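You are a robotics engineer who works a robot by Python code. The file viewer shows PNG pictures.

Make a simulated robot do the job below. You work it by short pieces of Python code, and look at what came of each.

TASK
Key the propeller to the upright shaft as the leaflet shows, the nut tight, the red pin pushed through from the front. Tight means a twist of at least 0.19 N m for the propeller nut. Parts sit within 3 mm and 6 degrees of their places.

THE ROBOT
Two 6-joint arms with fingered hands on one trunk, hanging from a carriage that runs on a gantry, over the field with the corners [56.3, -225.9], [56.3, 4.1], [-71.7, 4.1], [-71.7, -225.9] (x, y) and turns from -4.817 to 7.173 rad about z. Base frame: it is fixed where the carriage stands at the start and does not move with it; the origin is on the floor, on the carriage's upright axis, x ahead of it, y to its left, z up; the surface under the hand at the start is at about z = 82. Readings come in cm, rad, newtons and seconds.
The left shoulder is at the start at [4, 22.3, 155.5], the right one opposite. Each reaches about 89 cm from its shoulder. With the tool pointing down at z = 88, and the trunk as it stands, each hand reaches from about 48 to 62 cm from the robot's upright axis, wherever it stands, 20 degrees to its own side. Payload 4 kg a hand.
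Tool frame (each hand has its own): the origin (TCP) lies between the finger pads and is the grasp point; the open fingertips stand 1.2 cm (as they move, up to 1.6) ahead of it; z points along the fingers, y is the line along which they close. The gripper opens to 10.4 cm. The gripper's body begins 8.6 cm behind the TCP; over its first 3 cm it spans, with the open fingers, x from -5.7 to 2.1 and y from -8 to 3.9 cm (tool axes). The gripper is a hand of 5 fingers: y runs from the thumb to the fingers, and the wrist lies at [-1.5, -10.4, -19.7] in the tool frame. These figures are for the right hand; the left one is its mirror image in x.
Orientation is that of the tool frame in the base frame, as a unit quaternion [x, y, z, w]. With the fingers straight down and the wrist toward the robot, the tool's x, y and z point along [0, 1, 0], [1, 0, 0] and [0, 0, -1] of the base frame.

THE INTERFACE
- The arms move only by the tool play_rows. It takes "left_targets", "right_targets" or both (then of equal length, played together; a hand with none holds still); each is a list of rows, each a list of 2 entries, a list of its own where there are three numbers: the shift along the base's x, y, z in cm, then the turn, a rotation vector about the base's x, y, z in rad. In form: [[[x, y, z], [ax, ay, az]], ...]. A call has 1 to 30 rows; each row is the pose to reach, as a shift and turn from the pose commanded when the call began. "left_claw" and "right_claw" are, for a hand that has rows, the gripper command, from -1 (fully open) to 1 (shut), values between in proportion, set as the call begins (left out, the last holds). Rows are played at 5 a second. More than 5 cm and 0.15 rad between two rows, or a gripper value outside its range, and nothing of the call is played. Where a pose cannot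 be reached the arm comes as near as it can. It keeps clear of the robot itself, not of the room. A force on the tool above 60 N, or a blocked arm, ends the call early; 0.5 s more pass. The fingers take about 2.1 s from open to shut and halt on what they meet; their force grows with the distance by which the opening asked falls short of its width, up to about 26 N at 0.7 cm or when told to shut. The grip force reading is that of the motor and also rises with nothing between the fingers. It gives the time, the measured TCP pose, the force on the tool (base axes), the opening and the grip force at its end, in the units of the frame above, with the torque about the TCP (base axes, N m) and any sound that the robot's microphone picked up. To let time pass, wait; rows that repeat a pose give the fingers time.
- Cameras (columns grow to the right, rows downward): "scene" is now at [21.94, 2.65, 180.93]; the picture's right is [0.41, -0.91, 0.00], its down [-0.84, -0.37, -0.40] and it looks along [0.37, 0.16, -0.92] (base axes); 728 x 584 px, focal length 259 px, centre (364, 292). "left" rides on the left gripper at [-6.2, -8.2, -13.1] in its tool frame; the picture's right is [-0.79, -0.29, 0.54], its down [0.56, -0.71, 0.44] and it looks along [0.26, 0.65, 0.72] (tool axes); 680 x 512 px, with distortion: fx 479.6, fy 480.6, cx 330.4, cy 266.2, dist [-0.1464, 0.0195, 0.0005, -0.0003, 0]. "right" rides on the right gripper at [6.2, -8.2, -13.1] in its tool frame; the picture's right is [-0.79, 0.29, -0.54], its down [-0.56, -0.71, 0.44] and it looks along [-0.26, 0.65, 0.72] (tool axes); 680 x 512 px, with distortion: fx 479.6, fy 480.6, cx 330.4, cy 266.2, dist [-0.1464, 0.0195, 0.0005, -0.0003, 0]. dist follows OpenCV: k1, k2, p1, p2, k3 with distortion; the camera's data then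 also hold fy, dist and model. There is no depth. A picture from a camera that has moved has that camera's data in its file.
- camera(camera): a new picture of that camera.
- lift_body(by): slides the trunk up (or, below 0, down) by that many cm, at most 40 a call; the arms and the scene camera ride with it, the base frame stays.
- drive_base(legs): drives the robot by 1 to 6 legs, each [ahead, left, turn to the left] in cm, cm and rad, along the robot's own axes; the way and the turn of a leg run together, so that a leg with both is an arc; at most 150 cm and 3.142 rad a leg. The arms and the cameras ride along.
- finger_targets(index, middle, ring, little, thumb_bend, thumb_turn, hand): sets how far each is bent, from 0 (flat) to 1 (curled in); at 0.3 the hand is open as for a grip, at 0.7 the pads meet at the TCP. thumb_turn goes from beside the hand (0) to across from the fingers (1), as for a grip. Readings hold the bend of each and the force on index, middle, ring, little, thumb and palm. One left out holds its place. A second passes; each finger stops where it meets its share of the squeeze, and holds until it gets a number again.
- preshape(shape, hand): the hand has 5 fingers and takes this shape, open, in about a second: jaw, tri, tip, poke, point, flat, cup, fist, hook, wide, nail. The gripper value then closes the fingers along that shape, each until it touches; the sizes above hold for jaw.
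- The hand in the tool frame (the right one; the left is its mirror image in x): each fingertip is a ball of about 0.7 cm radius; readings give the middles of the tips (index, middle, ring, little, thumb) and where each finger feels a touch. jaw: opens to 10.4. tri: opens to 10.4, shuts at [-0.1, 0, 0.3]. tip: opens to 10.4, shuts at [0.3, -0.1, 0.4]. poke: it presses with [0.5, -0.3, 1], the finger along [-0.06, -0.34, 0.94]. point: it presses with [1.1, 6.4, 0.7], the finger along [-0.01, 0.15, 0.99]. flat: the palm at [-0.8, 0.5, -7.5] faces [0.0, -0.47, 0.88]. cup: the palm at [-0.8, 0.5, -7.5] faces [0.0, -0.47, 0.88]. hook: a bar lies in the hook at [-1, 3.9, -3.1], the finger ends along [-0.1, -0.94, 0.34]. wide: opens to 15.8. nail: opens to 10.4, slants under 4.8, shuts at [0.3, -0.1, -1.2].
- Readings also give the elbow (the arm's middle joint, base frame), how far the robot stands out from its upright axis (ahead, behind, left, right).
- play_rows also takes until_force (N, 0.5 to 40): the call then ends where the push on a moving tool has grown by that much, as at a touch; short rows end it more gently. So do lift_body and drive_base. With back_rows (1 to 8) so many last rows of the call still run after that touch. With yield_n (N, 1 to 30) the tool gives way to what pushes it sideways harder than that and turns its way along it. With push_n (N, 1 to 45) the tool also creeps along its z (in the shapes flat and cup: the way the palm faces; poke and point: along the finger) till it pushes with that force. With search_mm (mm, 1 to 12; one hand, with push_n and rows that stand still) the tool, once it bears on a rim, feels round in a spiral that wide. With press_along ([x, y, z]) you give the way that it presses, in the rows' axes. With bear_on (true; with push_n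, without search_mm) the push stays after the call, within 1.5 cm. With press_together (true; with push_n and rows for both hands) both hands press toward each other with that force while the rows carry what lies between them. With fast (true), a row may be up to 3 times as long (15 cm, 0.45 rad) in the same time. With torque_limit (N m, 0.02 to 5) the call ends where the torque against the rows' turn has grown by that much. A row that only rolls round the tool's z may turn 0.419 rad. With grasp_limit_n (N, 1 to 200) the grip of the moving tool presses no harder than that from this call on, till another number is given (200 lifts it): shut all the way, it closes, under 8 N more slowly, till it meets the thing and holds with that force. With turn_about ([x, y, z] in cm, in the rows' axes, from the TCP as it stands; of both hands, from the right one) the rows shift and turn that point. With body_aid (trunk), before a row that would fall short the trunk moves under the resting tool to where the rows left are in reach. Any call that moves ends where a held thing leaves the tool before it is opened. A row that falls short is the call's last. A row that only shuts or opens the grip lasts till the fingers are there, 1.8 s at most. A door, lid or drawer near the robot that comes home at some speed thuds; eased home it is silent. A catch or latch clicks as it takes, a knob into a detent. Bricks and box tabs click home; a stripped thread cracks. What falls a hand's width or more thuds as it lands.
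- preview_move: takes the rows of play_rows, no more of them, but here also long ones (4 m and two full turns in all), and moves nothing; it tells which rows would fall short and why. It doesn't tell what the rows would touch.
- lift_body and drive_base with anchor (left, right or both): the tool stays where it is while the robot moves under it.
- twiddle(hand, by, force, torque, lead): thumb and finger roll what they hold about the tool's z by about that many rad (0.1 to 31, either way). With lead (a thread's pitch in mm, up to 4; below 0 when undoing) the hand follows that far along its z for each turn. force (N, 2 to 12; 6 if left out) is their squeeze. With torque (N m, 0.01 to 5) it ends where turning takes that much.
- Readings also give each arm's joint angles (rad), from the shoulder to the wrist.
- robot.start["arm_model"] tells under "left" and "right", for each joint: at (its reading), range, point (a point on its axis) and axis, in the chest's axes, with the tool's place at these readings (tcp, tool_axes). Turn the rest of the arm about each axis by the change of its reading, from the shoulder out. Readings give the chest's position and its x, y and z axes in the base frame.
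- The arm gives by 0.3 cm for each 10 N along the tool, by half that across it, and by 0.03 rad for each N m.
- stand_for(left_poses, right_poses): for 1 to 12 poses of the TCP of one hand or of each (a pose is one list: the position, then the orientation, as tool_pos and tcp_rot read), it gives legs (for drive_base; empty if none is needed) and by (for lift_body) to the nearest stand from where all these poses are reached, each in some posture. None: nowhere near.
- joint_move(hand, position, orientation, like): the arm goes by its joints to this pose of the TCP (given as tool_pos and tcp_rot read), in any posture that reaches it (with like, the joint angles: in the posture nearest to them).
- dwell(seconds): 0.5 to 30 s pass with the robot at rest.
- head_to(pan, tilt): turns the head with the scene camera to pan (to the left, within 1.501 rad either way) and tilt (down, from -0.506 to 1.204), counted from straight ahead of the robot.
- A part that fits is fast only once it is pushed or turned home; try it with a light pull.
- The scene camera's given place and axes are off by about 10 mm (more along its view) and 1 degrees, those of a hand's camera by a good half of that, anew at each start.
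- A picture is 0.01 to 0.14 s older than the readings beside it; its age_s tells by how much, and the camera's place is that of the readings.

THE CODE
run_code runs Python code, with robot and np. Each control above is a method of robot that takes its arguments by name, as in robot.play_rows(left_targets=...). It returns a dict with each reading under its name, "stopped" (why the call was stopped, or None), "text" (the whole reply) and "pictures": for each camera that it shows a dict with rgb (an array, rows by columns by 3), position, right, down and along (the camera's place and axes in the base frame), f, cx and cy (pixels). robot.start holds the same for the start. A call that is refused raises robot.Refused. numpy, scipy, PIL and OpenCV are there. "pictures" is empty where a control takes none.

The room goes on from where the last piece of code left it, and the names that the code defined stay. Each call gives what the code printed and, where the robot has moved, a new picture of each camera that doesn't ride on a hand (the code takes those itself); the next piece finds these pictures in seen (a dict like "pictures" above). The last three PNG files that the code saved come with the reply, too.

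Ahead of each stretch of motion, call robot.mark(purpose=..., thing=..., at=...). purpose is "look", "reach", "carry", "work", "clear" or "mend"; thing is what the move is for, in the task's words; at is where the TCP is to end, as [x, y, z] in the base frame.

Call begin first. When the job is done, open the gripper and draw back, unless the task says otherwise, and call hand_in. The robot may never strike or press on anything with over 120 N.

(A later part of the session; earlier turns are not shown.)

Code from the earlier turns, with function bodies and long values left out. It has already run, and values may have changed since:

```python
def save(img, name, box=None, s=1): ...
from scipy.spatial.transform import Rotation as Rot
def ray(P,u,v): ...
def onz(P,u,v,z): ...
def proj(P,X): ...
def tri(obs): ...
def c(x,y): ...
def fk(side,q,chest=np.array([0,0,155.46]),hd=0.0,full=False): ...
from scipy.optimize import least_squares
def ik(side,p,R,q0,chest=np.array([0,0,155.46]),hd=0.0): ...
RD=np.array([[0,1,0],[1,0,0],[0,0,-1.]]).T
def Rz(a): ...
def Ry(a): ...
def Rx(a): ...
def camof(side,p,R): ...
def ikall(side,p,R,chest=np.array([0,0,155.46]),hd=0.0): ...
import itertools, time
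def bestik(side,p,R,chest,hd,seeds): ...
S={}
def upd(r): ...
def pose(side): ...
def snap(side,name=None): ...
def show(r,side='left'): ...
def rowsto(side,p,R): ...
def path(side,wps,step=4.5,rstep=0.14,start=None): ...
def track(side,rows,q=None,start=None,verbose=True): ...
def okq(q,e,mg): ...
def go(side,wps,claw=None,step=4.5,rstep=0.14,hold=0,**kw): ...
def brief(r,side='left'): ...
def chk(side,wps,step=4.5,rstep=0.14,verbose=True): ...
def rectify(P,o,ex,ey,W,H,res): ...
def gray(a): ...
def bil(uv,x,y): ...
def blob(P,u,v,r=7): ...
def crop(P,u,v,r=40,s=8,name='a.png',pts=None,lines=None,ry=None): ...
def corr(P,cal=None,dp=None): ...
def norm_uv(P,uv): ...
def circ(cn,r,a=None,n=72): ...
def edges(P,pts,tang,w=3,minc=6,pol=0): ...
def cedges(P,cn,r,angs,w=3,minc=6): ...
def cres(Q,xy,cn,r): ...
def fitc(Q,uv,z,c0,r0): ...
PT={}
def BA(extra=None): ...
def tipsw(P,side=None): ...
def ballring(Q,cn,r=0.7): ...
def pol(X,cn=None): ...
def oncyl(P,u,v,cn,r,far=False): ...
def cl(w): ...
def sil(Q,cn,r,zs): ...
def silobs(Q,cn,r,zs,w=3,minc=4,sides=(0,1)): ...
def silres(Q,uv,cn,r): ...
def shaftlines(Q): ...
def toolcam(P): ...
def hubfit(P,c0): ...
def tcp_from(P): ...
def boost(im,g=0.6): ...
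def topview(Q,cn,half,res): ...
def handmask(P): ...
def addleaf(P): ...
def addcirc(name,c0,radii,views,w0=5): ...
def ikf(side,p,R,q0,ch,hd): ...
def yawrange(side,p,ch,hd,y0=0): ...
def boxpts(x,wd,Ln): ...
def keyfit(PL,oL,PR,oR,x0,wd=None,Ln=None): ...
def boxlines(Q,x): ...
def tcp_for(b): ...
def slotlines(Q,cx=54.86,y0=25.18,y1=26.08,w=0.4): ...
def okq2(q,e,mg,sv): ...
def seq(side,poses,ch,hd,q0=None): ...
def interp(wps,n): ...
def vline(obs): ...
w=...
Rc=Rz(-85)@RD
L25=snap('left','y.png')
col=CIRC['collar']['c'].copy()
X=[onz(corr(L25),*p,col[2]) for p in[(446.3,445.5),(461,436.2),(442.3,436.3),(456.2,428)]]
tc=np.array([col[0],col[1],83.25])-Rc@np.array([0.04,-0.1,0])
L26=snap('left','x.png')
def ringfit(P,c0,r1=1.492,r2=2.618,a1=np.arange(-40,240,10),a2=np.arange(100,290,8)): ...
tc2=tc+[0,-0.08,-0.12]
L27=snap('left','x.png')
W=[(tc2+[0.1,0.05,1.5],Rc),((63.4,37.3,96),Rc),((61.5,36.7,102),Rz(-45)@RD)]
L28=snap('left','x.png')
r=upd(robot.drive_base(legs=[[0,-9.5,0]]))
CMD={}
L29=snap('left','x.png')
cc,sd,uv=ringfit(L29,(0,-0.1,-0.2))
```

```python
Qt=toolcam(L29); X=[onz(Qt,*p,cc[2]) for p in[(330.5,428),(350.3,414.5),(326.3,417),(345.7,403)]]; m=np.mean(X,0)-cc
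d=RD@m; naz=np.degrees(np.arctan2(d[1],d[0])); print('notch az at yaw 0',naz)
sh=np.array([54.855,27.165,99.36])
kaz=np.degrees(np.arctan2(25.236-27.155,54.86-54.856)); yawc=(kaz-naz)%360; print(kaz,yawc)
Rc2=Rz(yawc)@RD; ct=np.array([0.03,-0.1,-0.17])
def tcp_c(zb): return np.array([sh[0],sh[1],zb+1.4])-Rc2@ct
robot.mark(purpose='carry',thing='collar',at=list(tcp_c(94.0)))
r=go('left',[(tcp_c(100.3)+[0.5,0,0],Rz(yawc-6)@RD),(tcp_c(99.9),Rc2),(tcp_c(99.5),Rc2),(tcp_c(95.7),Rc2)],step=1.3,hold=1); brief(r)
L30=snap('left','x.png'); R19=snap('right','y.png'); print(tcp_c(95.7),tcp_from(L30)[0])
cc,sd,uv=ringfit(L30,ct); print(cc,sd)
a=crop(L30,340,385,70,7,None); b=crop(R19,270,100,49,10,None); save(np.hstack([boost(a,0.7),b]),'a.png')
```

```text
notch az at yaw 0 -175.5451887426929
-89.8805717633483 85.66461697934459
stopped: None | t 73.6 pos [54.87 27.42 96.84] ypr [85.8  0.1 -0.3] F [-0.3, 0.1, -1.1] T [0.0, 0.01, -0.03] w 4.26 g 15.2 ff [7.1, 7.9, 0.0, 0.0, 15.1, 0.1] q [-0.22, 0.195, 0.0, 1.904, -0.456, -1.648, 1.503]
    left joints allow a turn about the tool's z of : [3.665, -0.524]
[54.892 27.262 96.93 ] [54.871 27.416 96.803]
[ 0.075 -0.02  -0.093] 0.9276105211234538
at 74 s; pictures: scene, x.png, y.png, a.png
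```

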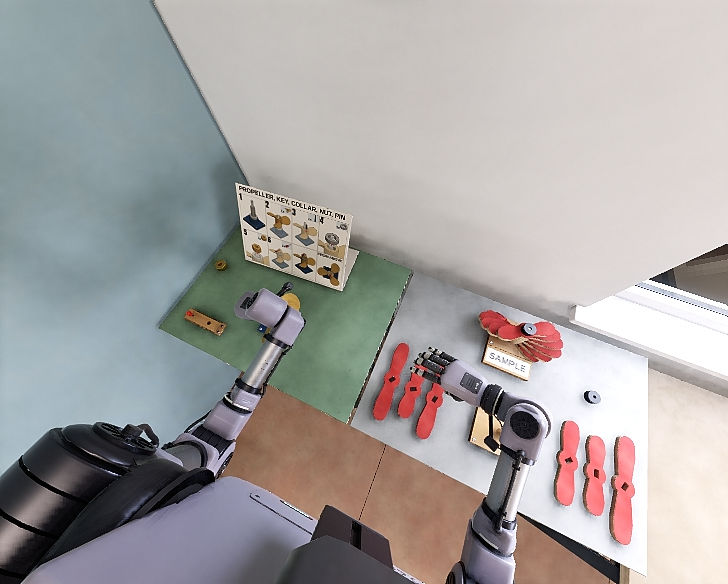

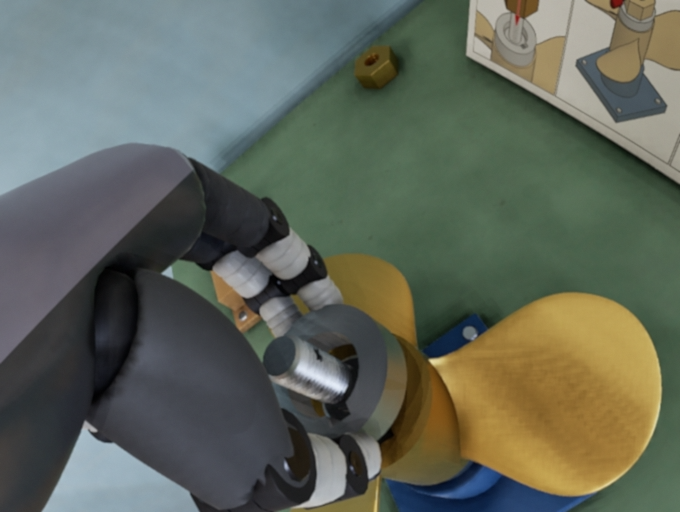

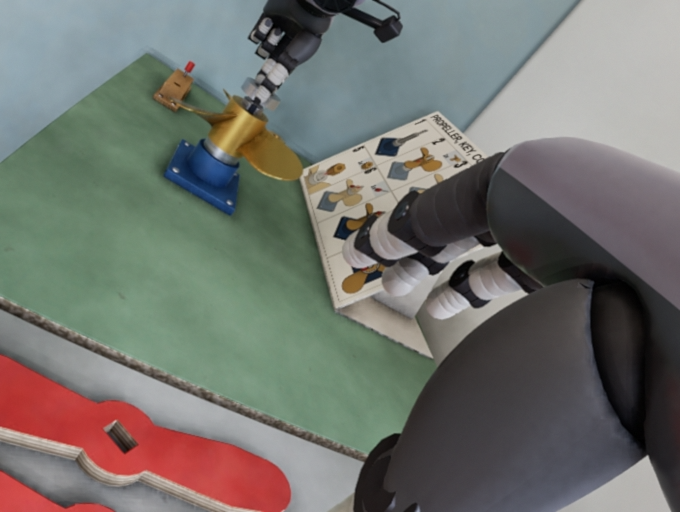

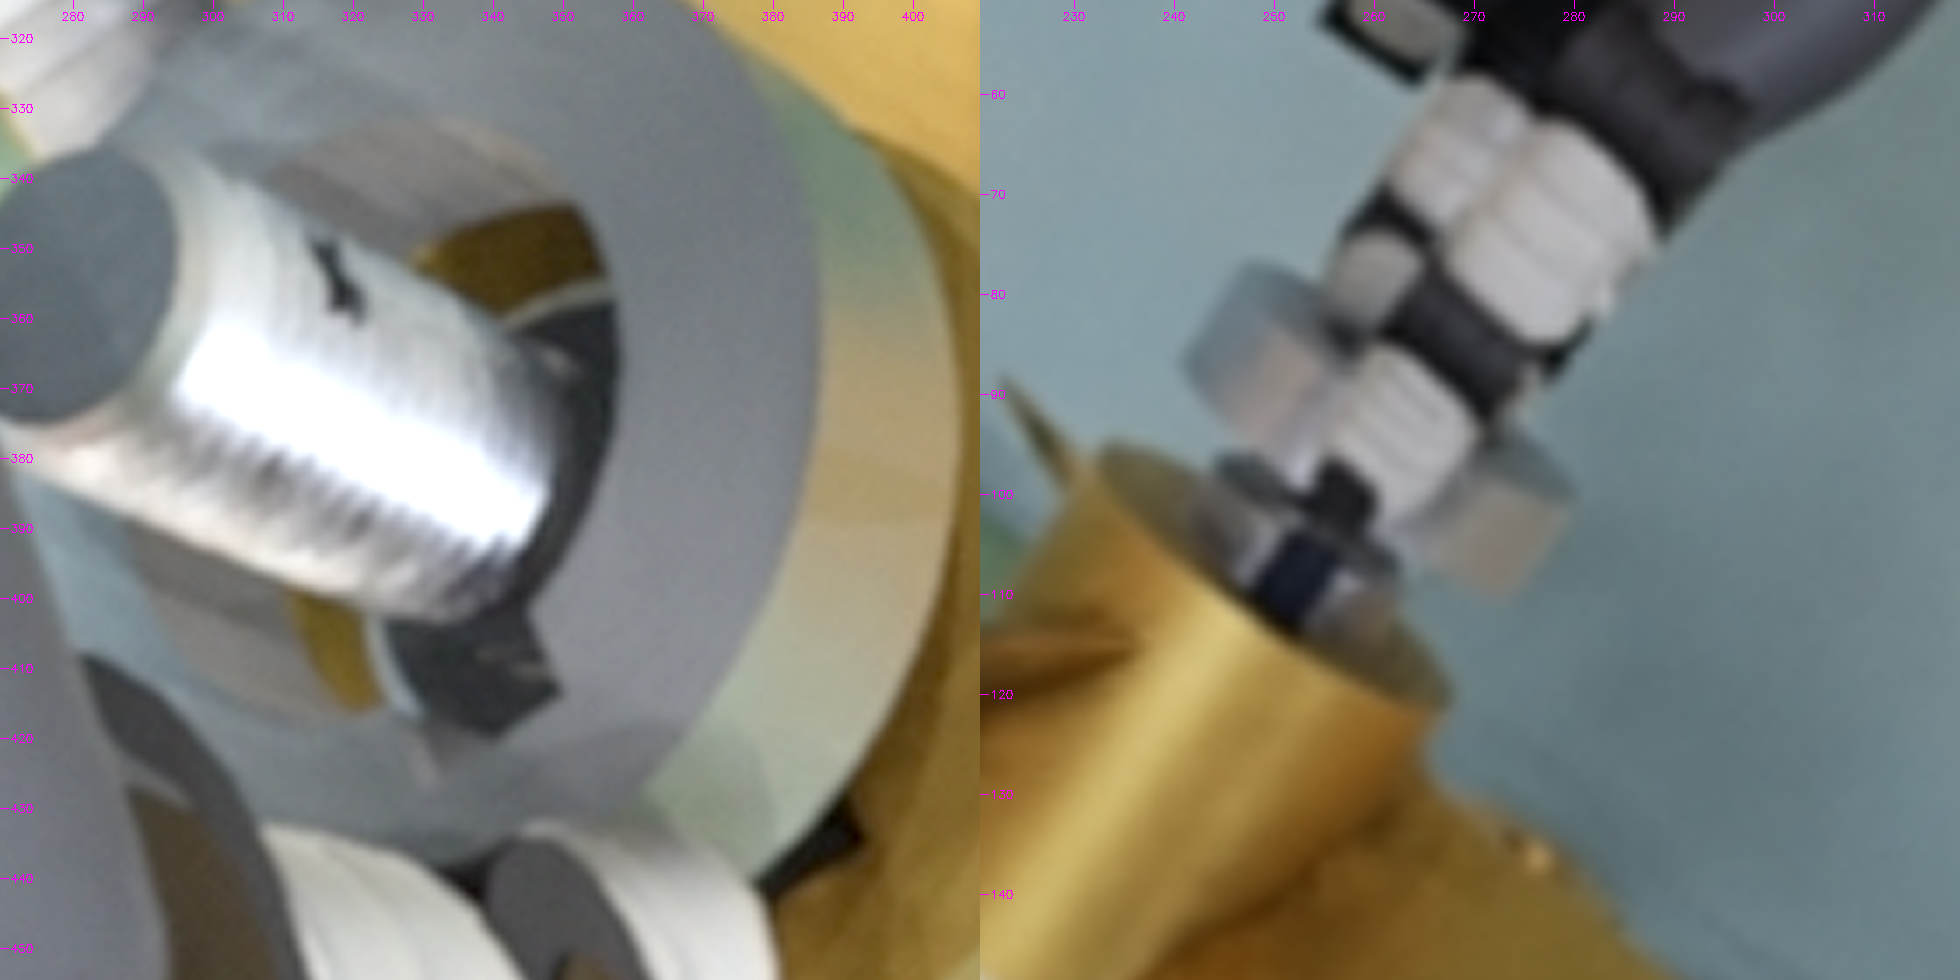

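```python
Q=corr(L30); p,R=tcp_from(L30)
cc=ringfit(L30,ct,a1=np.r_[np.arange(110,240,8)],a2=np.arange(110,290,8)); print(cc[:2]); cw=p+R@np.array([0.03,-0.09,-0.16]); print('collar top centre',cw)
uv=cedges(Q,[sh[0],sh[1],99.36],0.66,np.arange(-150,120,12),5,3); print('stud',fitc(Q,uv,99.36,sh,0.66))
uv2=cedges(Q,[sh[0],sh[1],93.96],2.815,np.arange(-80,20,6),3,2); xy_=norm_uv(Q,uv2); print('hub',least_squares(lambda x:cres(Q,xy_,np.array([x[0],x[1],93.96]),2.815),sh[:2],loss='soft_l1').x)
print('bolt',onz(Q,*blob(L30,470,333,9),PT['boltBL'][2]),PT['boltBL'])
ks=np.array([[54.86+a*0.37,25.65+b*0.37,z] for z in(94.98,93.96) for a,b in((1,1),(1,-1),(-1,-1),(-1,1),(1,1))])
L_=[proj(Q,circ(cw,1.492)),proj(Q,circ(cw,2.618)),proj(Q,circ(cw-[0,0,1.4],2.618)),proj(Q,circ(cw-[0,0,1.4],1.492)),proj(Q,circ([sh[0],sh[1],94.75],1.45)),proj(Q,circ(sh,0.66)),proj(Q,ks[:5]),proj(Q,ks[5:])]
save(boost(crop(L30,340,385,80,7,None,lines=L_,pts=uv),0.7),'a.png')
Qt=toolcam(L30); X=[onz(Qt,*p_,-0.16) for p_ in[(330.3,426.7),(350,413.3),(345,401.5)]]; m=(X[0]+X[1])/2-[0.03,-0.09,0]; d=R@m; print('notch az',np.degrees(np.arctan2(d[1],d[0])))
```

```text
(array([0.149, 0.148, 0.202]), np.float64(0.6767946837913201))
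collar top centre [54.833 27.329 96.963]
stud (array([54.796, 27.219,  0.644]), np.float64(1.823440618187224))
hub [54.846 27.145]
bolt [58.887 31.985 83.255] [58.833 32.164 83.255]
notch az -89.76498767113017
at 74 s; pictures: a.png
```

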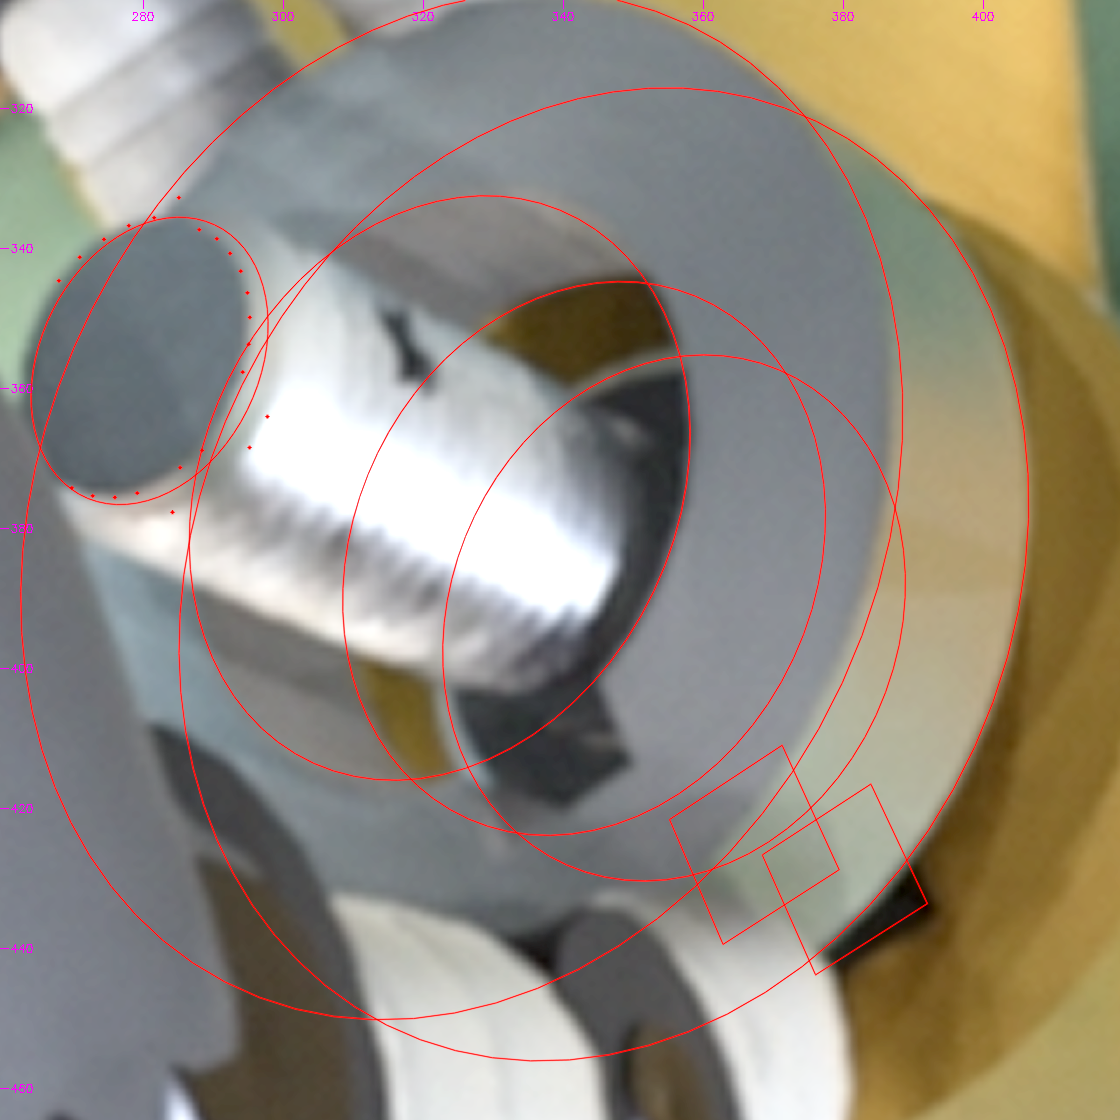

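```python
c0=CMD['left'][0]+[0.02,-0.15,0]
robot.mark(purpose='carry',thing='collar',at=list(c0-[0,0,1.6]))
r=go('left',[(c0-[0,0,0.1],Rc2),(c0-[0,0,2.1],Rc2)],step=0.2,until_force=5); brief(r); print(r['left_fingertips'],r.get('left_touch'))
L31=snap('left','x.png'); R20=snap('right','y.png'); print(tcp_from(L31)[0])
a=crop(L31,340,385,70,7,None); b=crop(R20,260,110,49,10,None); save(np.hstack([boost(a,0.7),b]),'a.png')
```

```text
stopped: stopped in row 11 (left hand): the force on the tool changed by as much as was asked; the commanded pose now lies on the row's line, as far along as the tool got | t 76.5 pos [54.99 27.17 95.31] ypr [85.8 -0.  -0.3] F [0.7, -0.1, 1.1] T [0.04, 0.03, 0.02] w 4.26 g 15.0 ff [6.7, 8.3, 0.1, 0.1, 15.2, 0.0] q [-0.222, 0.18, 0.0, 1.854, -0.469, -1.599, 1.522]
    left joints allow a turn about the tool's z of : [3.665, -0.698]
    stopped in row 11 (left hand) : the force on the tool changed by as much as was asked; the commanded pose now lies on the row's line, as far along as the tool got
[[-0.89, 2.73, 0.39], [1.03, 2.8, 0.4], [2.68, -0.35, -6.63], [4.24, -0.67, -7.0], [0.21, -3.13, 0.28]] [[-0.67, 2.38, 0.47], [0.93, 2.43, 0.37], None, None, [-0.02, -2.67, 0.26]]
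[54.944 27.337 95.209]
at 76 s; pictures: scene, x.png, y.png, a.png
```

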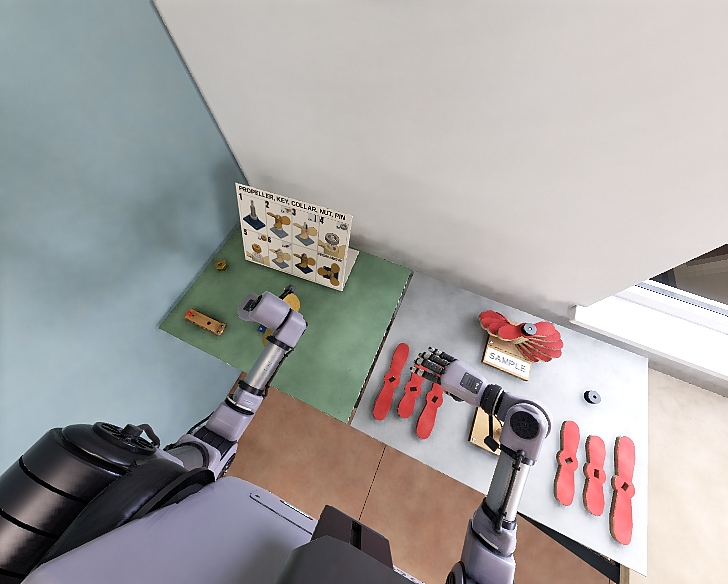

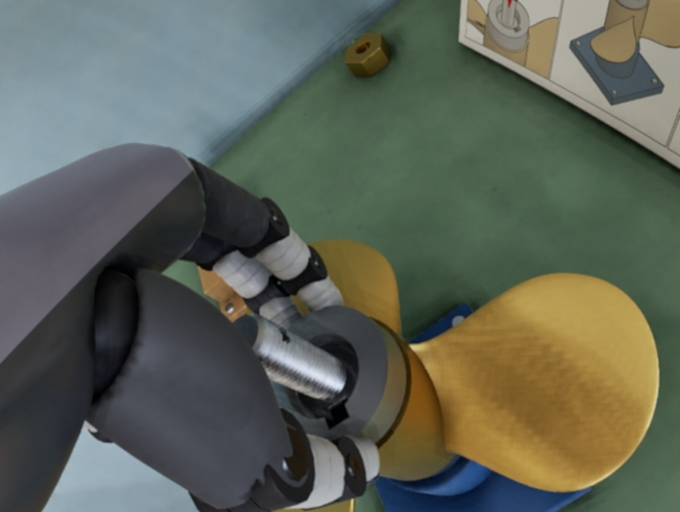

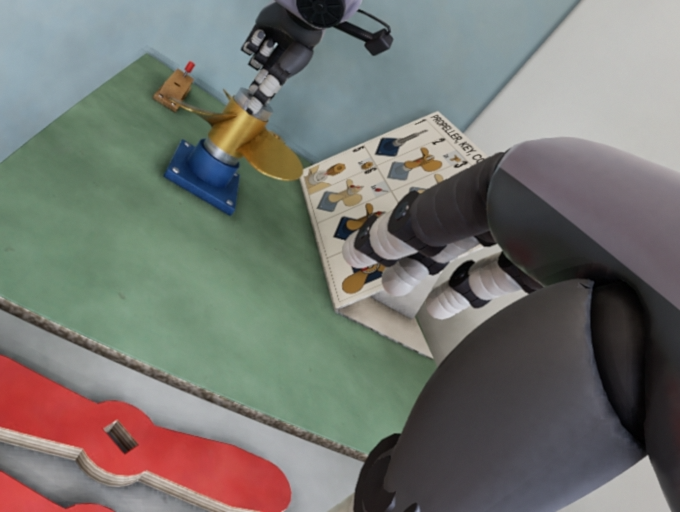

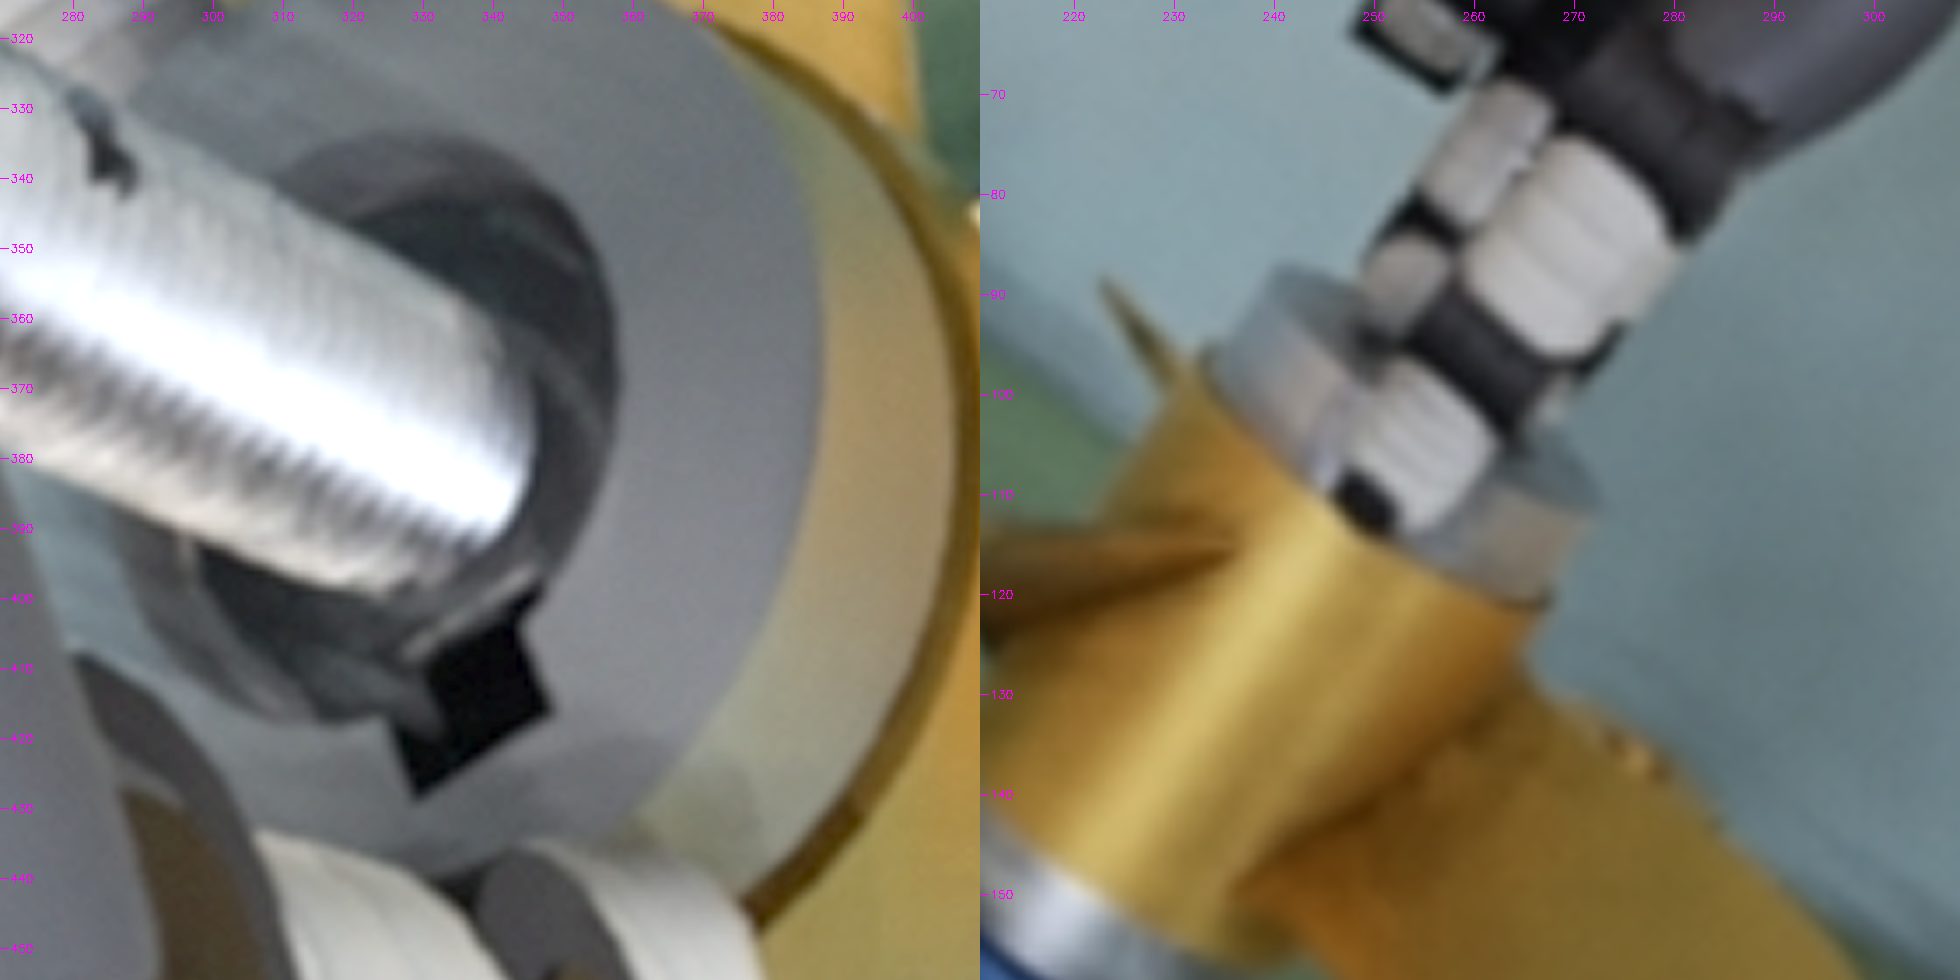

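```python
cz=np.array([c0[0],c0[1],95.28]); CMD['left']=(cz,Rc2)
robot.mark(purpose='clear',thing='collar',at=[cz[0],cz[1],102.5])
r=go('left',[(cz,Rc2)],claw=cl(6.4)); 
r=go('left',[(cz+[0,0,7.0],Rc2)],step=2.5); brief(r)
L32=snap('left','x.png'); R21=snap('right','y.png')
a=crop(L32,400,410,70,7,None); b=crop(R21,260,100,49,10,None); save(np.hstack([boost(a,0.7),b]),'a.png')
nut=PT['nut'].copy()
print('nut pick',[((x,y),np.round(w[:3],2).tolist()) for x,y in itertools.product((22,24,26,28),(-6,-3,0)) if (w:=seq('left',interp([((54.9+x-22,27.2+15.5+y,102.3),40),((54.9+x-22,27.2+15.5+y,102.3),85.7),((65,57,95),99),((66.4,61.1,83.4),99)],(4,5,4))[4:],np.array([x,y,146.1]),0,np.array(S['left_joint angles'])))])
```

```text
stopped: None | t 79.1 pos [ 54.8   27.17 102.28] ypr [85.9  0.1 -0.3] F [0.4, -0.4, -0.4] T [0.05, 0.01, -0.01] w 6.29 g 0.2 ff [0.1, 0.1, 0.0, 0.0, 0.0, 0.1] q [-0.194, 0.227, 0.0, 2.054, -0.435, -1.808, 1.433]
    left joints allow a turn about the tool's z of : [1.222, -0.349]
nut pick [((22, 0), [0.19, 0.22, 1.42]), ((24, -3), [0.14, 0.22, 0.6]), ((24, 0), [0.19, 0.22, 4.26]), ((26, -3), [0.19, 0.22, 3.95]), ((26, 0), [0.19, 0.22, 5.86]), ((28, -6), [0.19, 0.22, 3.21]), ((28, -3), [0.19, 0.22, 5.58]), ((28, 0), [0.19, 0.22, 7.05])]
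at 79 s; pictures: scene, x.png, y.png, a.png
```

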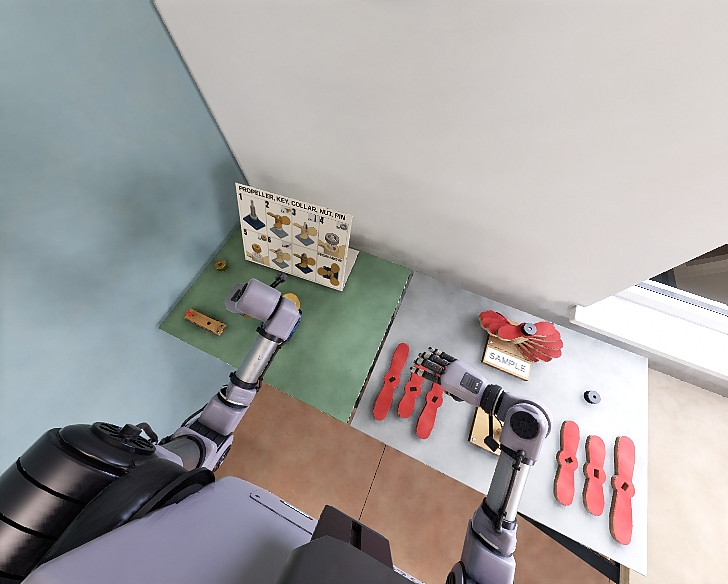

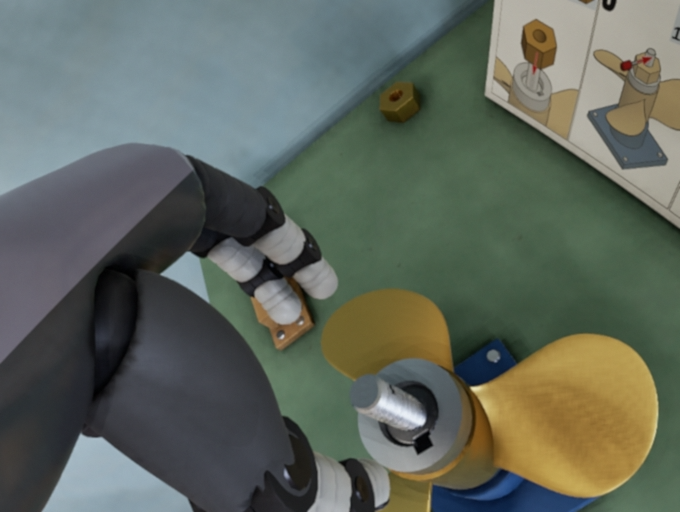

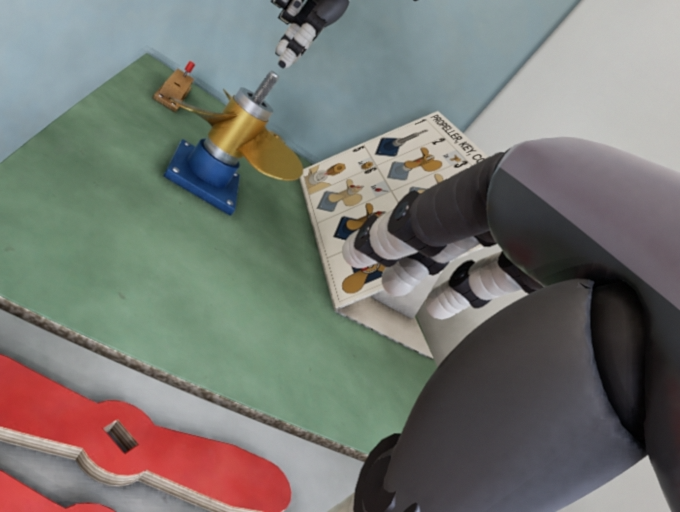

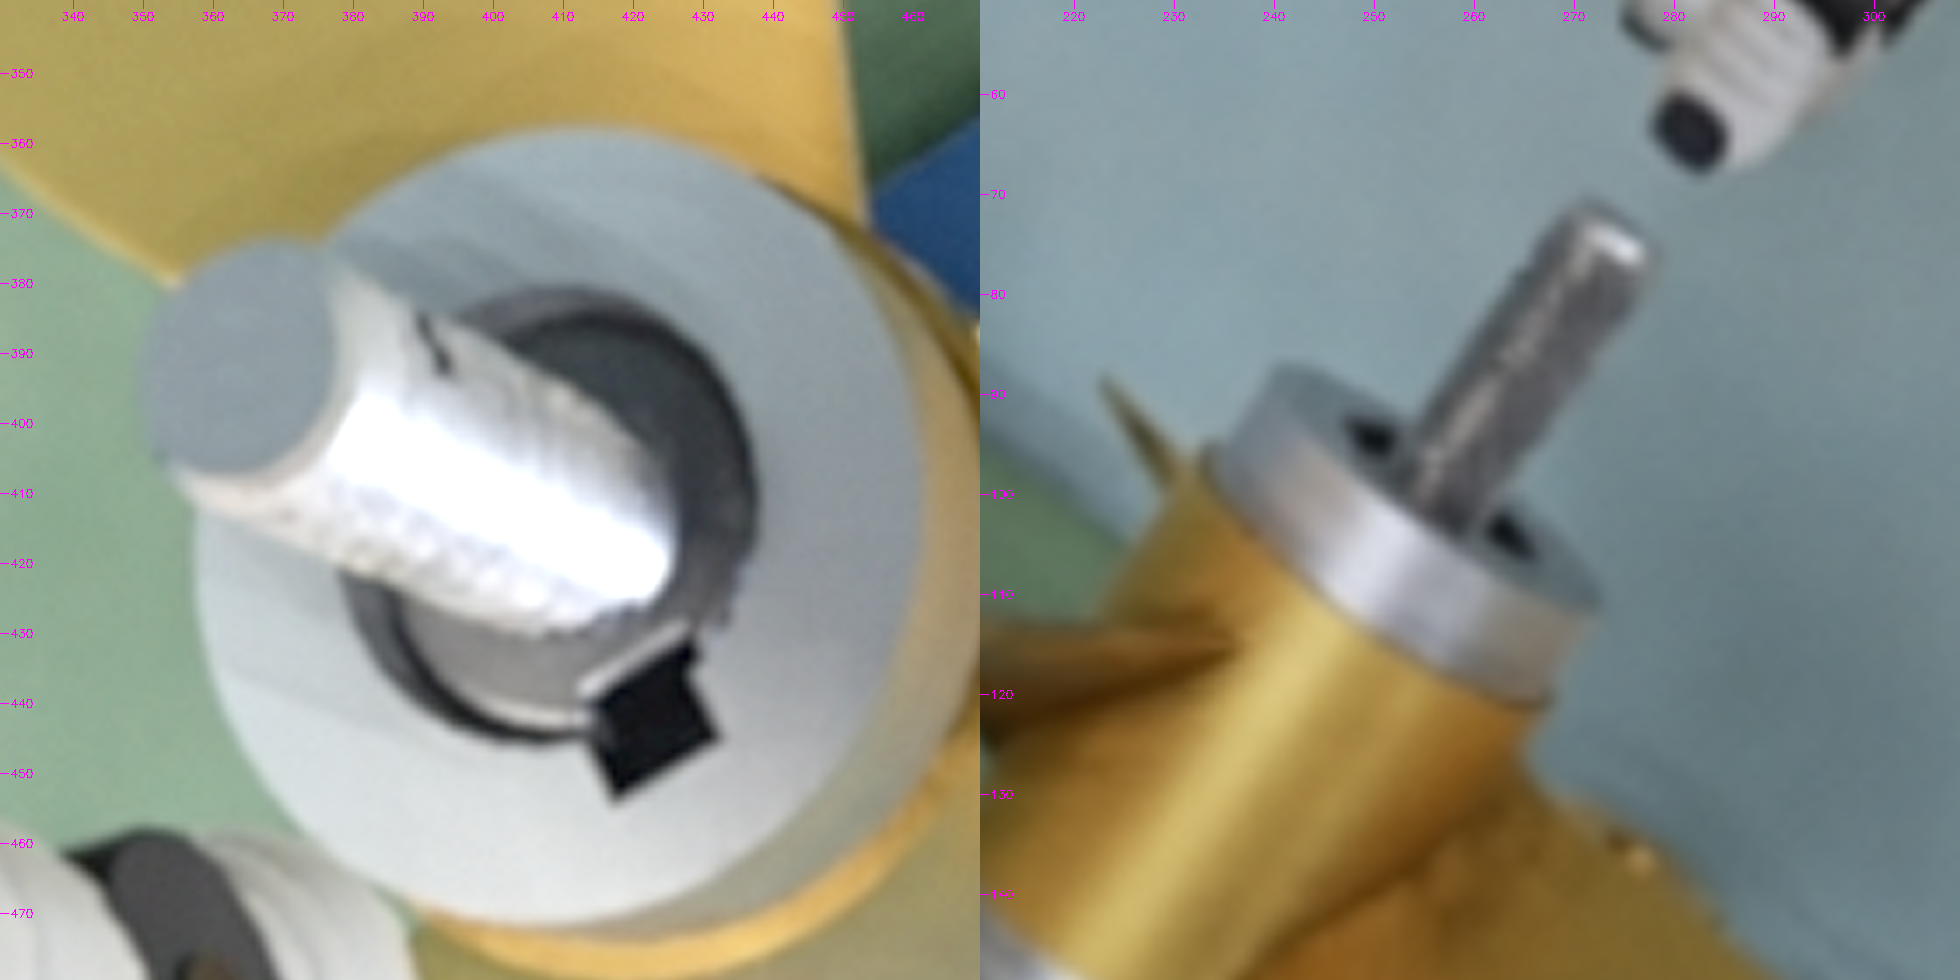

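```python
robot.mark(purpose='reach',thing='nut',at=[66.3,60.3,89])
r=upd(robot.drive_base(legs=[[4,14.5,0]])); CMD={}; brief(r); print(r['chest position'])
L33=snap('left','x.png'); R22=snap('right','z.png')
r=upd(robot.preshape(shape='tip',hand='left'))
Rn=Rz(99)@RD
W=[((63,53,96),Rz(94)@RD),((66.3,59.5,89.5),Rn)]
chk('left',W+[((66.4,61.1,83.4),Rn)],step=2.5)
```

```text
stopped: None | t 80.7 pos [ 58.69  41.72 102.31] ypr [85.9  0.1 -0.3] F [0.3, -0.1, 0.6] T [-0.01, 0.02, 0.01] w 6.29 g 0.1 ff [0.0, 0.1, 0.0, 0.0, 0.0, 0.1] q [-0.192, 0.227, 0.0, 2.053, -0.435, -1.808, 1.433]
[25.91, -1.07, 146.04]
    [ 59.4  43.6 101.2] [-0.18  0.29  0.    2.   -0.37 -1.79  1.49] 0.0 0.22
    [ 60.1  45.5 100.2] [-0.16  0.34  0.    1.93 -0.31 -1.76  1.54] 0.0 0.24
    [60.8 47.4 99.1] [-0.14  0.38  0.    1.86 -0.27 -1.73  1.58] 0.0 0.27
    [61.6 49.2 98.1] [-0.12  0.42  0.    1.79 -0.23 -1.7   1.61] 0.0 0.31
    [62.3 51.1 97. ] [-0.09  0.44  0.    1.7  -0.2  -1.66  1.63] 0.0 0.35
    [63. 53. 96.] [-0.05  0.46  0.    1.61 -0.18 -1.61  1.65] 0.0 0.4
    [63.8 54.6 94.4] [-0.01  0.46  0.    1.5  -0.18 -1.55  1.66] 0.0 0.46
    [64.6 56.2 92.8] [ 0.05  0.46  0.    1.37 -0.18 -1.48  1.67] 0.0 0.53
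    [65.5 57.9 91.1] [ 0.11  0.46  0.    1.24 -0.19 -1.41  1.68] 0.0 0.6
    [66.3 59.5 89.5] [ 0.18  0.45  0.    1.08 -0.21 -1.33  1.68] 0.0 0.68
    [66.3 60.  87.5] [ 0.22  0.44  0.    0.96 -0.23 -1.24  1.7 ] 0.0 0.77
    [66.4 60.6 85.4] [ 0.27  0.42  0.    0.82 -0.26 -1.15  1.72] 0.0 0.78
    [66.4 61.1 83.4] [ 0.34  0.41  0.    0.64 -0.31 -1.03  1.75] 0.0 0.6
13 every row is in reach
at 82 s; pictures: scene, x.png, z.png
```

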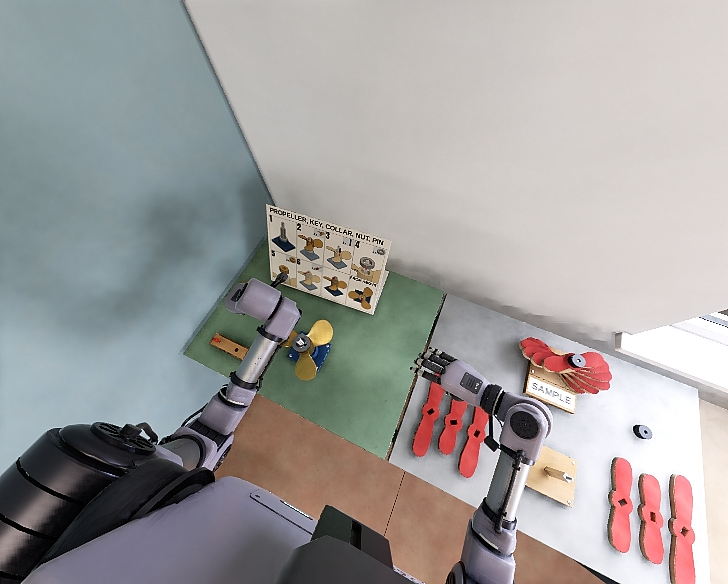

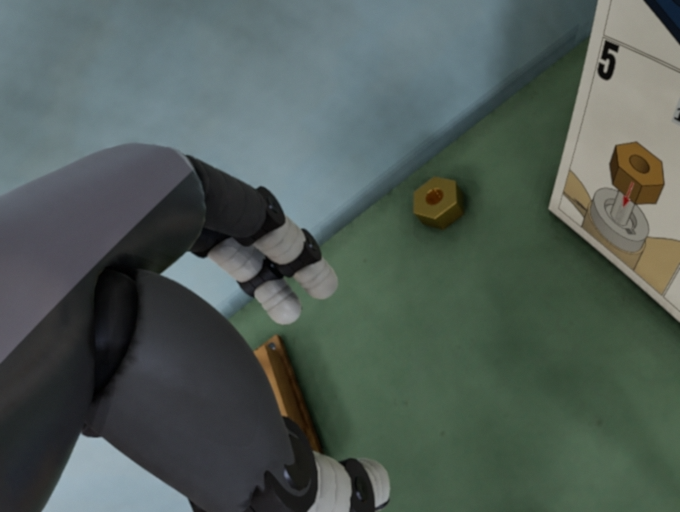

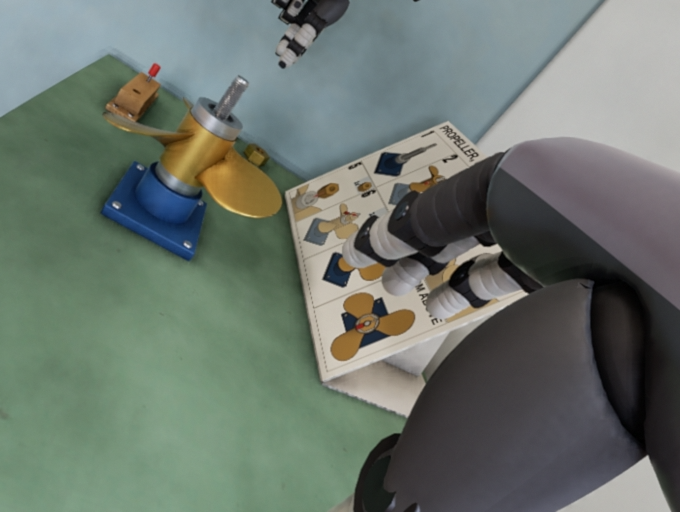

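```python
robot.mark(purpose='reach',thing='nut',at=[66.3,60.0,88])
r=go('left',[((63,53,96),Rz(94)@RD),((66.2,60.0,88),Rn)],claw=cl(5.4),step=2.2,hold=1); brief(r); print(r['left_fingertips'])
L34=snap('left','x.png')
crop(L34,*proj(corr(L34),nut)[0],65,7,'a.png',pts=proj(corr(L34),nut))
```

```text
stopped: None | t 84.8 pos [66.12 59.98 88.02] ypr [99.3 -0.1  0.2] F [-0.5, 0.2, -0.6] T [0.0, -0.02, 0.0] w 5.4 g 0.0 ff [0.0, 0.0, 0.0, 0.0, 0.0, 0.0] q [0.206, 0.44, 0.0, 0.99, -0.229, -1.265, 1.696]
    left joints allow a turn about the tool's z of : [2.269, -0.698]
[[-0.94, 3.3, 0.38], [0.96, -0.43, -4.73], [2.61, -0.76, -5.59], [4.22, -1.03, -6.12], [-0.03, -3.45, 0.26]]
at 85 s; pictures: scene, x.png, a.png
```

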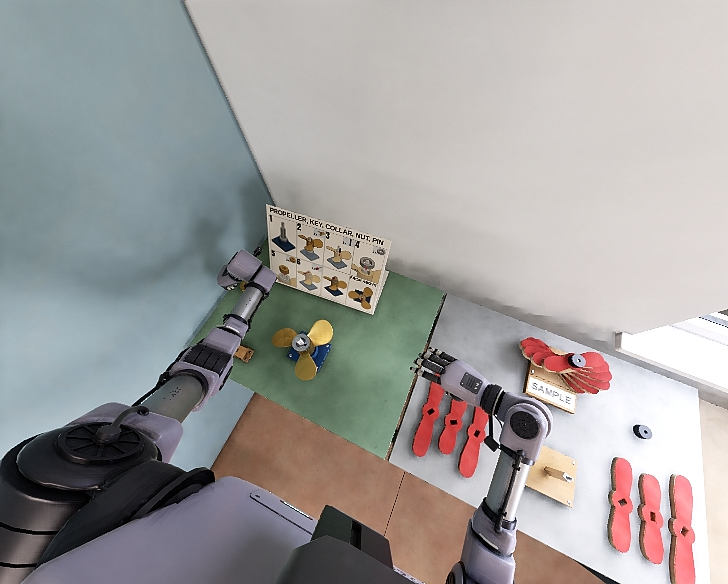

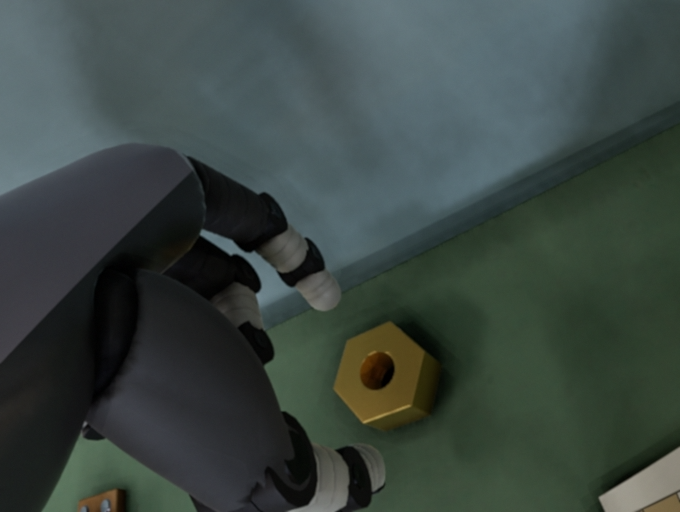

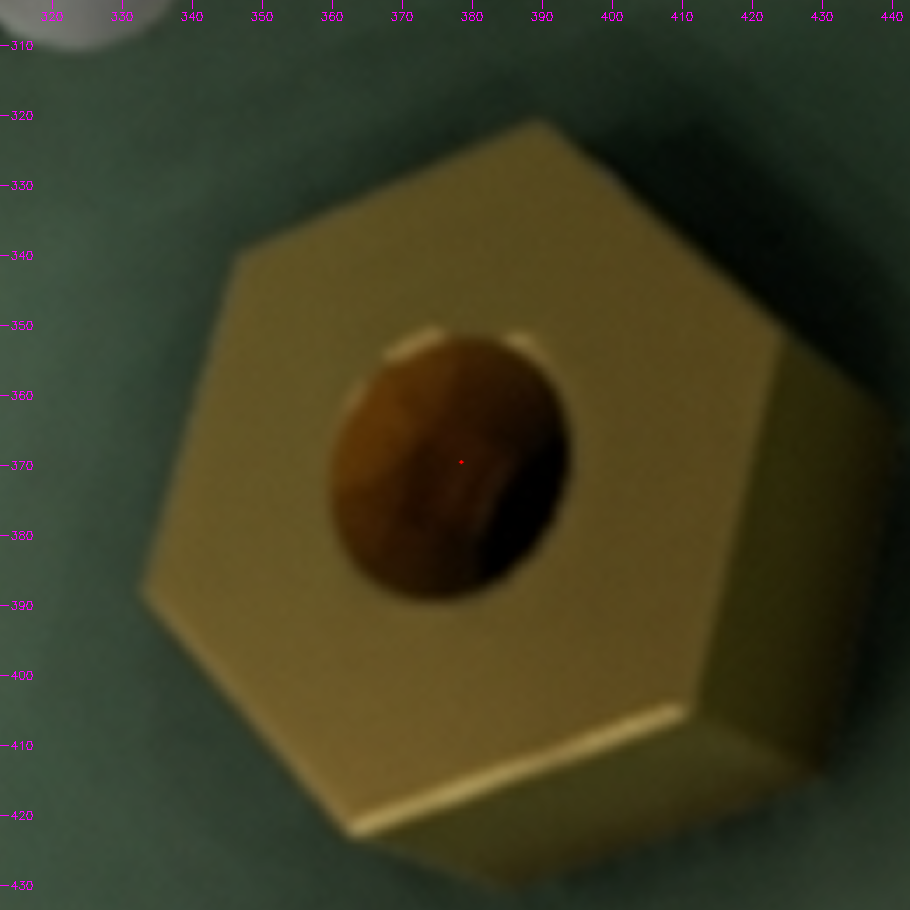

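```python
Q=corr(L34)
top=np.array([(424.7,351.5),(389.7,320.2),(346.2,339.8),(332.2,388.2),(362.5,423),(411.5,405.3)]); bot={0:(442,363.5),5:(431,414.5),4:(384.5,431)}
def f(x):
    H=lambda z:circ([x[0],x[1],z],x[2],x[3]+60*np.arange(6))
    return np.r_[(proj(Q,H(82+x[4]))-top).ravel(),np.concatenate([proj(Q,H(82)[k])[0]-uv for k,uv in bot.items()])]
s=least_squares(f,[66.4,61.1,2.25,0,2]); print(s.x,np.std(s.fun))
nut=np.array([s.x[0],s.x[1],82+s.x[4]])
print('hole',fitc(Q,cedges(Q,nut,0.8,np.arange(150,390,12),3,3),nut[2],nut,0.8))
```

```text
[66.25  61.123  2.264  0.044  1.955] 0.3287875092817411
hole (array([66.237, 61.124,  0.821]), np.float64(0.0600768367984171))
at 85 s; pictures: none, as the robot has not moved
```

```python
nut=np.array([66.245,61.12,83.96]); Rn=Rz(99.2)@RD
tn=nut+[0,0,-0.68]-Rn@np.array([-0.43,-0.14,0.32]); print(tn)
robot.mark(purpose='reach',thing='nut',at=list(tn))
r=go('left',[(tn+[0,0,2.2],Rn),(tn,Rn)],step=0.8,until_force=5); brief(r)
L35=snap('left','x.png'); print(tcp_from(L35)[0])
def nutfit(P,c0,a0,angs=np.arange(0,360,15)):
    Q=toolcam(P); x=np.r_[c0,a0,0,0].astype(float)
    def model(x,k,t):
        R=Rot.from_rotvec([x[4],x[5],0]).as_matrix(); H=circ([0,0,0],2.264,x[3]+60*np.arange(7)); return x[:3]+(H[k]+(H[k+1]-H[k])*t[:,None])@R.T,(H[k+1]-H[k])@R.T
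    for w in(7,3,2):
        ob=[]
        for k in range(6):
            pts,tg=model(x,k,np.linspace(0.12,0.88,9)); uv=edges(Q,pts,np.tile(tg,(9,1)),w,2.5)
            if len(uv): ob.append((k,uv))
        uh=cedges(Q,x[:3],0.82,angs,w,3); xh=norm_uv(Q,uh)
        def f(x):
            out=[cres(Q,xh,x[:3],0.82),x[4:6]/0.03]
            for k,uv in ob:
                e=proj(Q,model(x,k,np.array([0.,1.]))[0]); t=(e[1]-e[0])/np.linalg.norm(e[1]-e[0]); out.append((uv-e[0])@np.array([t[1],-t[0]]))
            return np.concatenate(out)
        s=least_squares(f,x,loss='cauchy',f_scale=0.4); x=s.x
    return x,np.median(np.abs(s.fun)),[proj(Q,model(x,k,np.array([0.,1.]))[0]) for k in range(6)]+[proj(Q,circ(x[:3],0.82))]
x,m,ln_=nutfit(L35,(-0.43,-0.14,-0.36),9.2); print(x,m); save(boost(crop(L35,340,370,75,6,None,lines=ln_),0.7),'a.png')
```

```text
[65.798 61.189 83.6  ]
stopped: None | t 87.2 pos [65.84 61.14 83.58] ypr [99.2 -0.1  0.2] F [0.2, 0.5, 0.5] T [0.02, 0.03, -0.02] w 5.4 g 0.1 ff [0.1, 0.0, 0.0, 0.0, 0.0, 0.1] q [0.305, 0.412, 0.0, 0.684, -0.297, -1.054, 1.744]
    left joints allow a turn about the tool's z of : [1.396, -0.349]
[65.697 61.339 83.491]
[-0.63  -0.206 -0.486  9.013  0.001 -0.002] 0.1498664828106241
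at 87 s; pictures: scene, x.png, a.png
```

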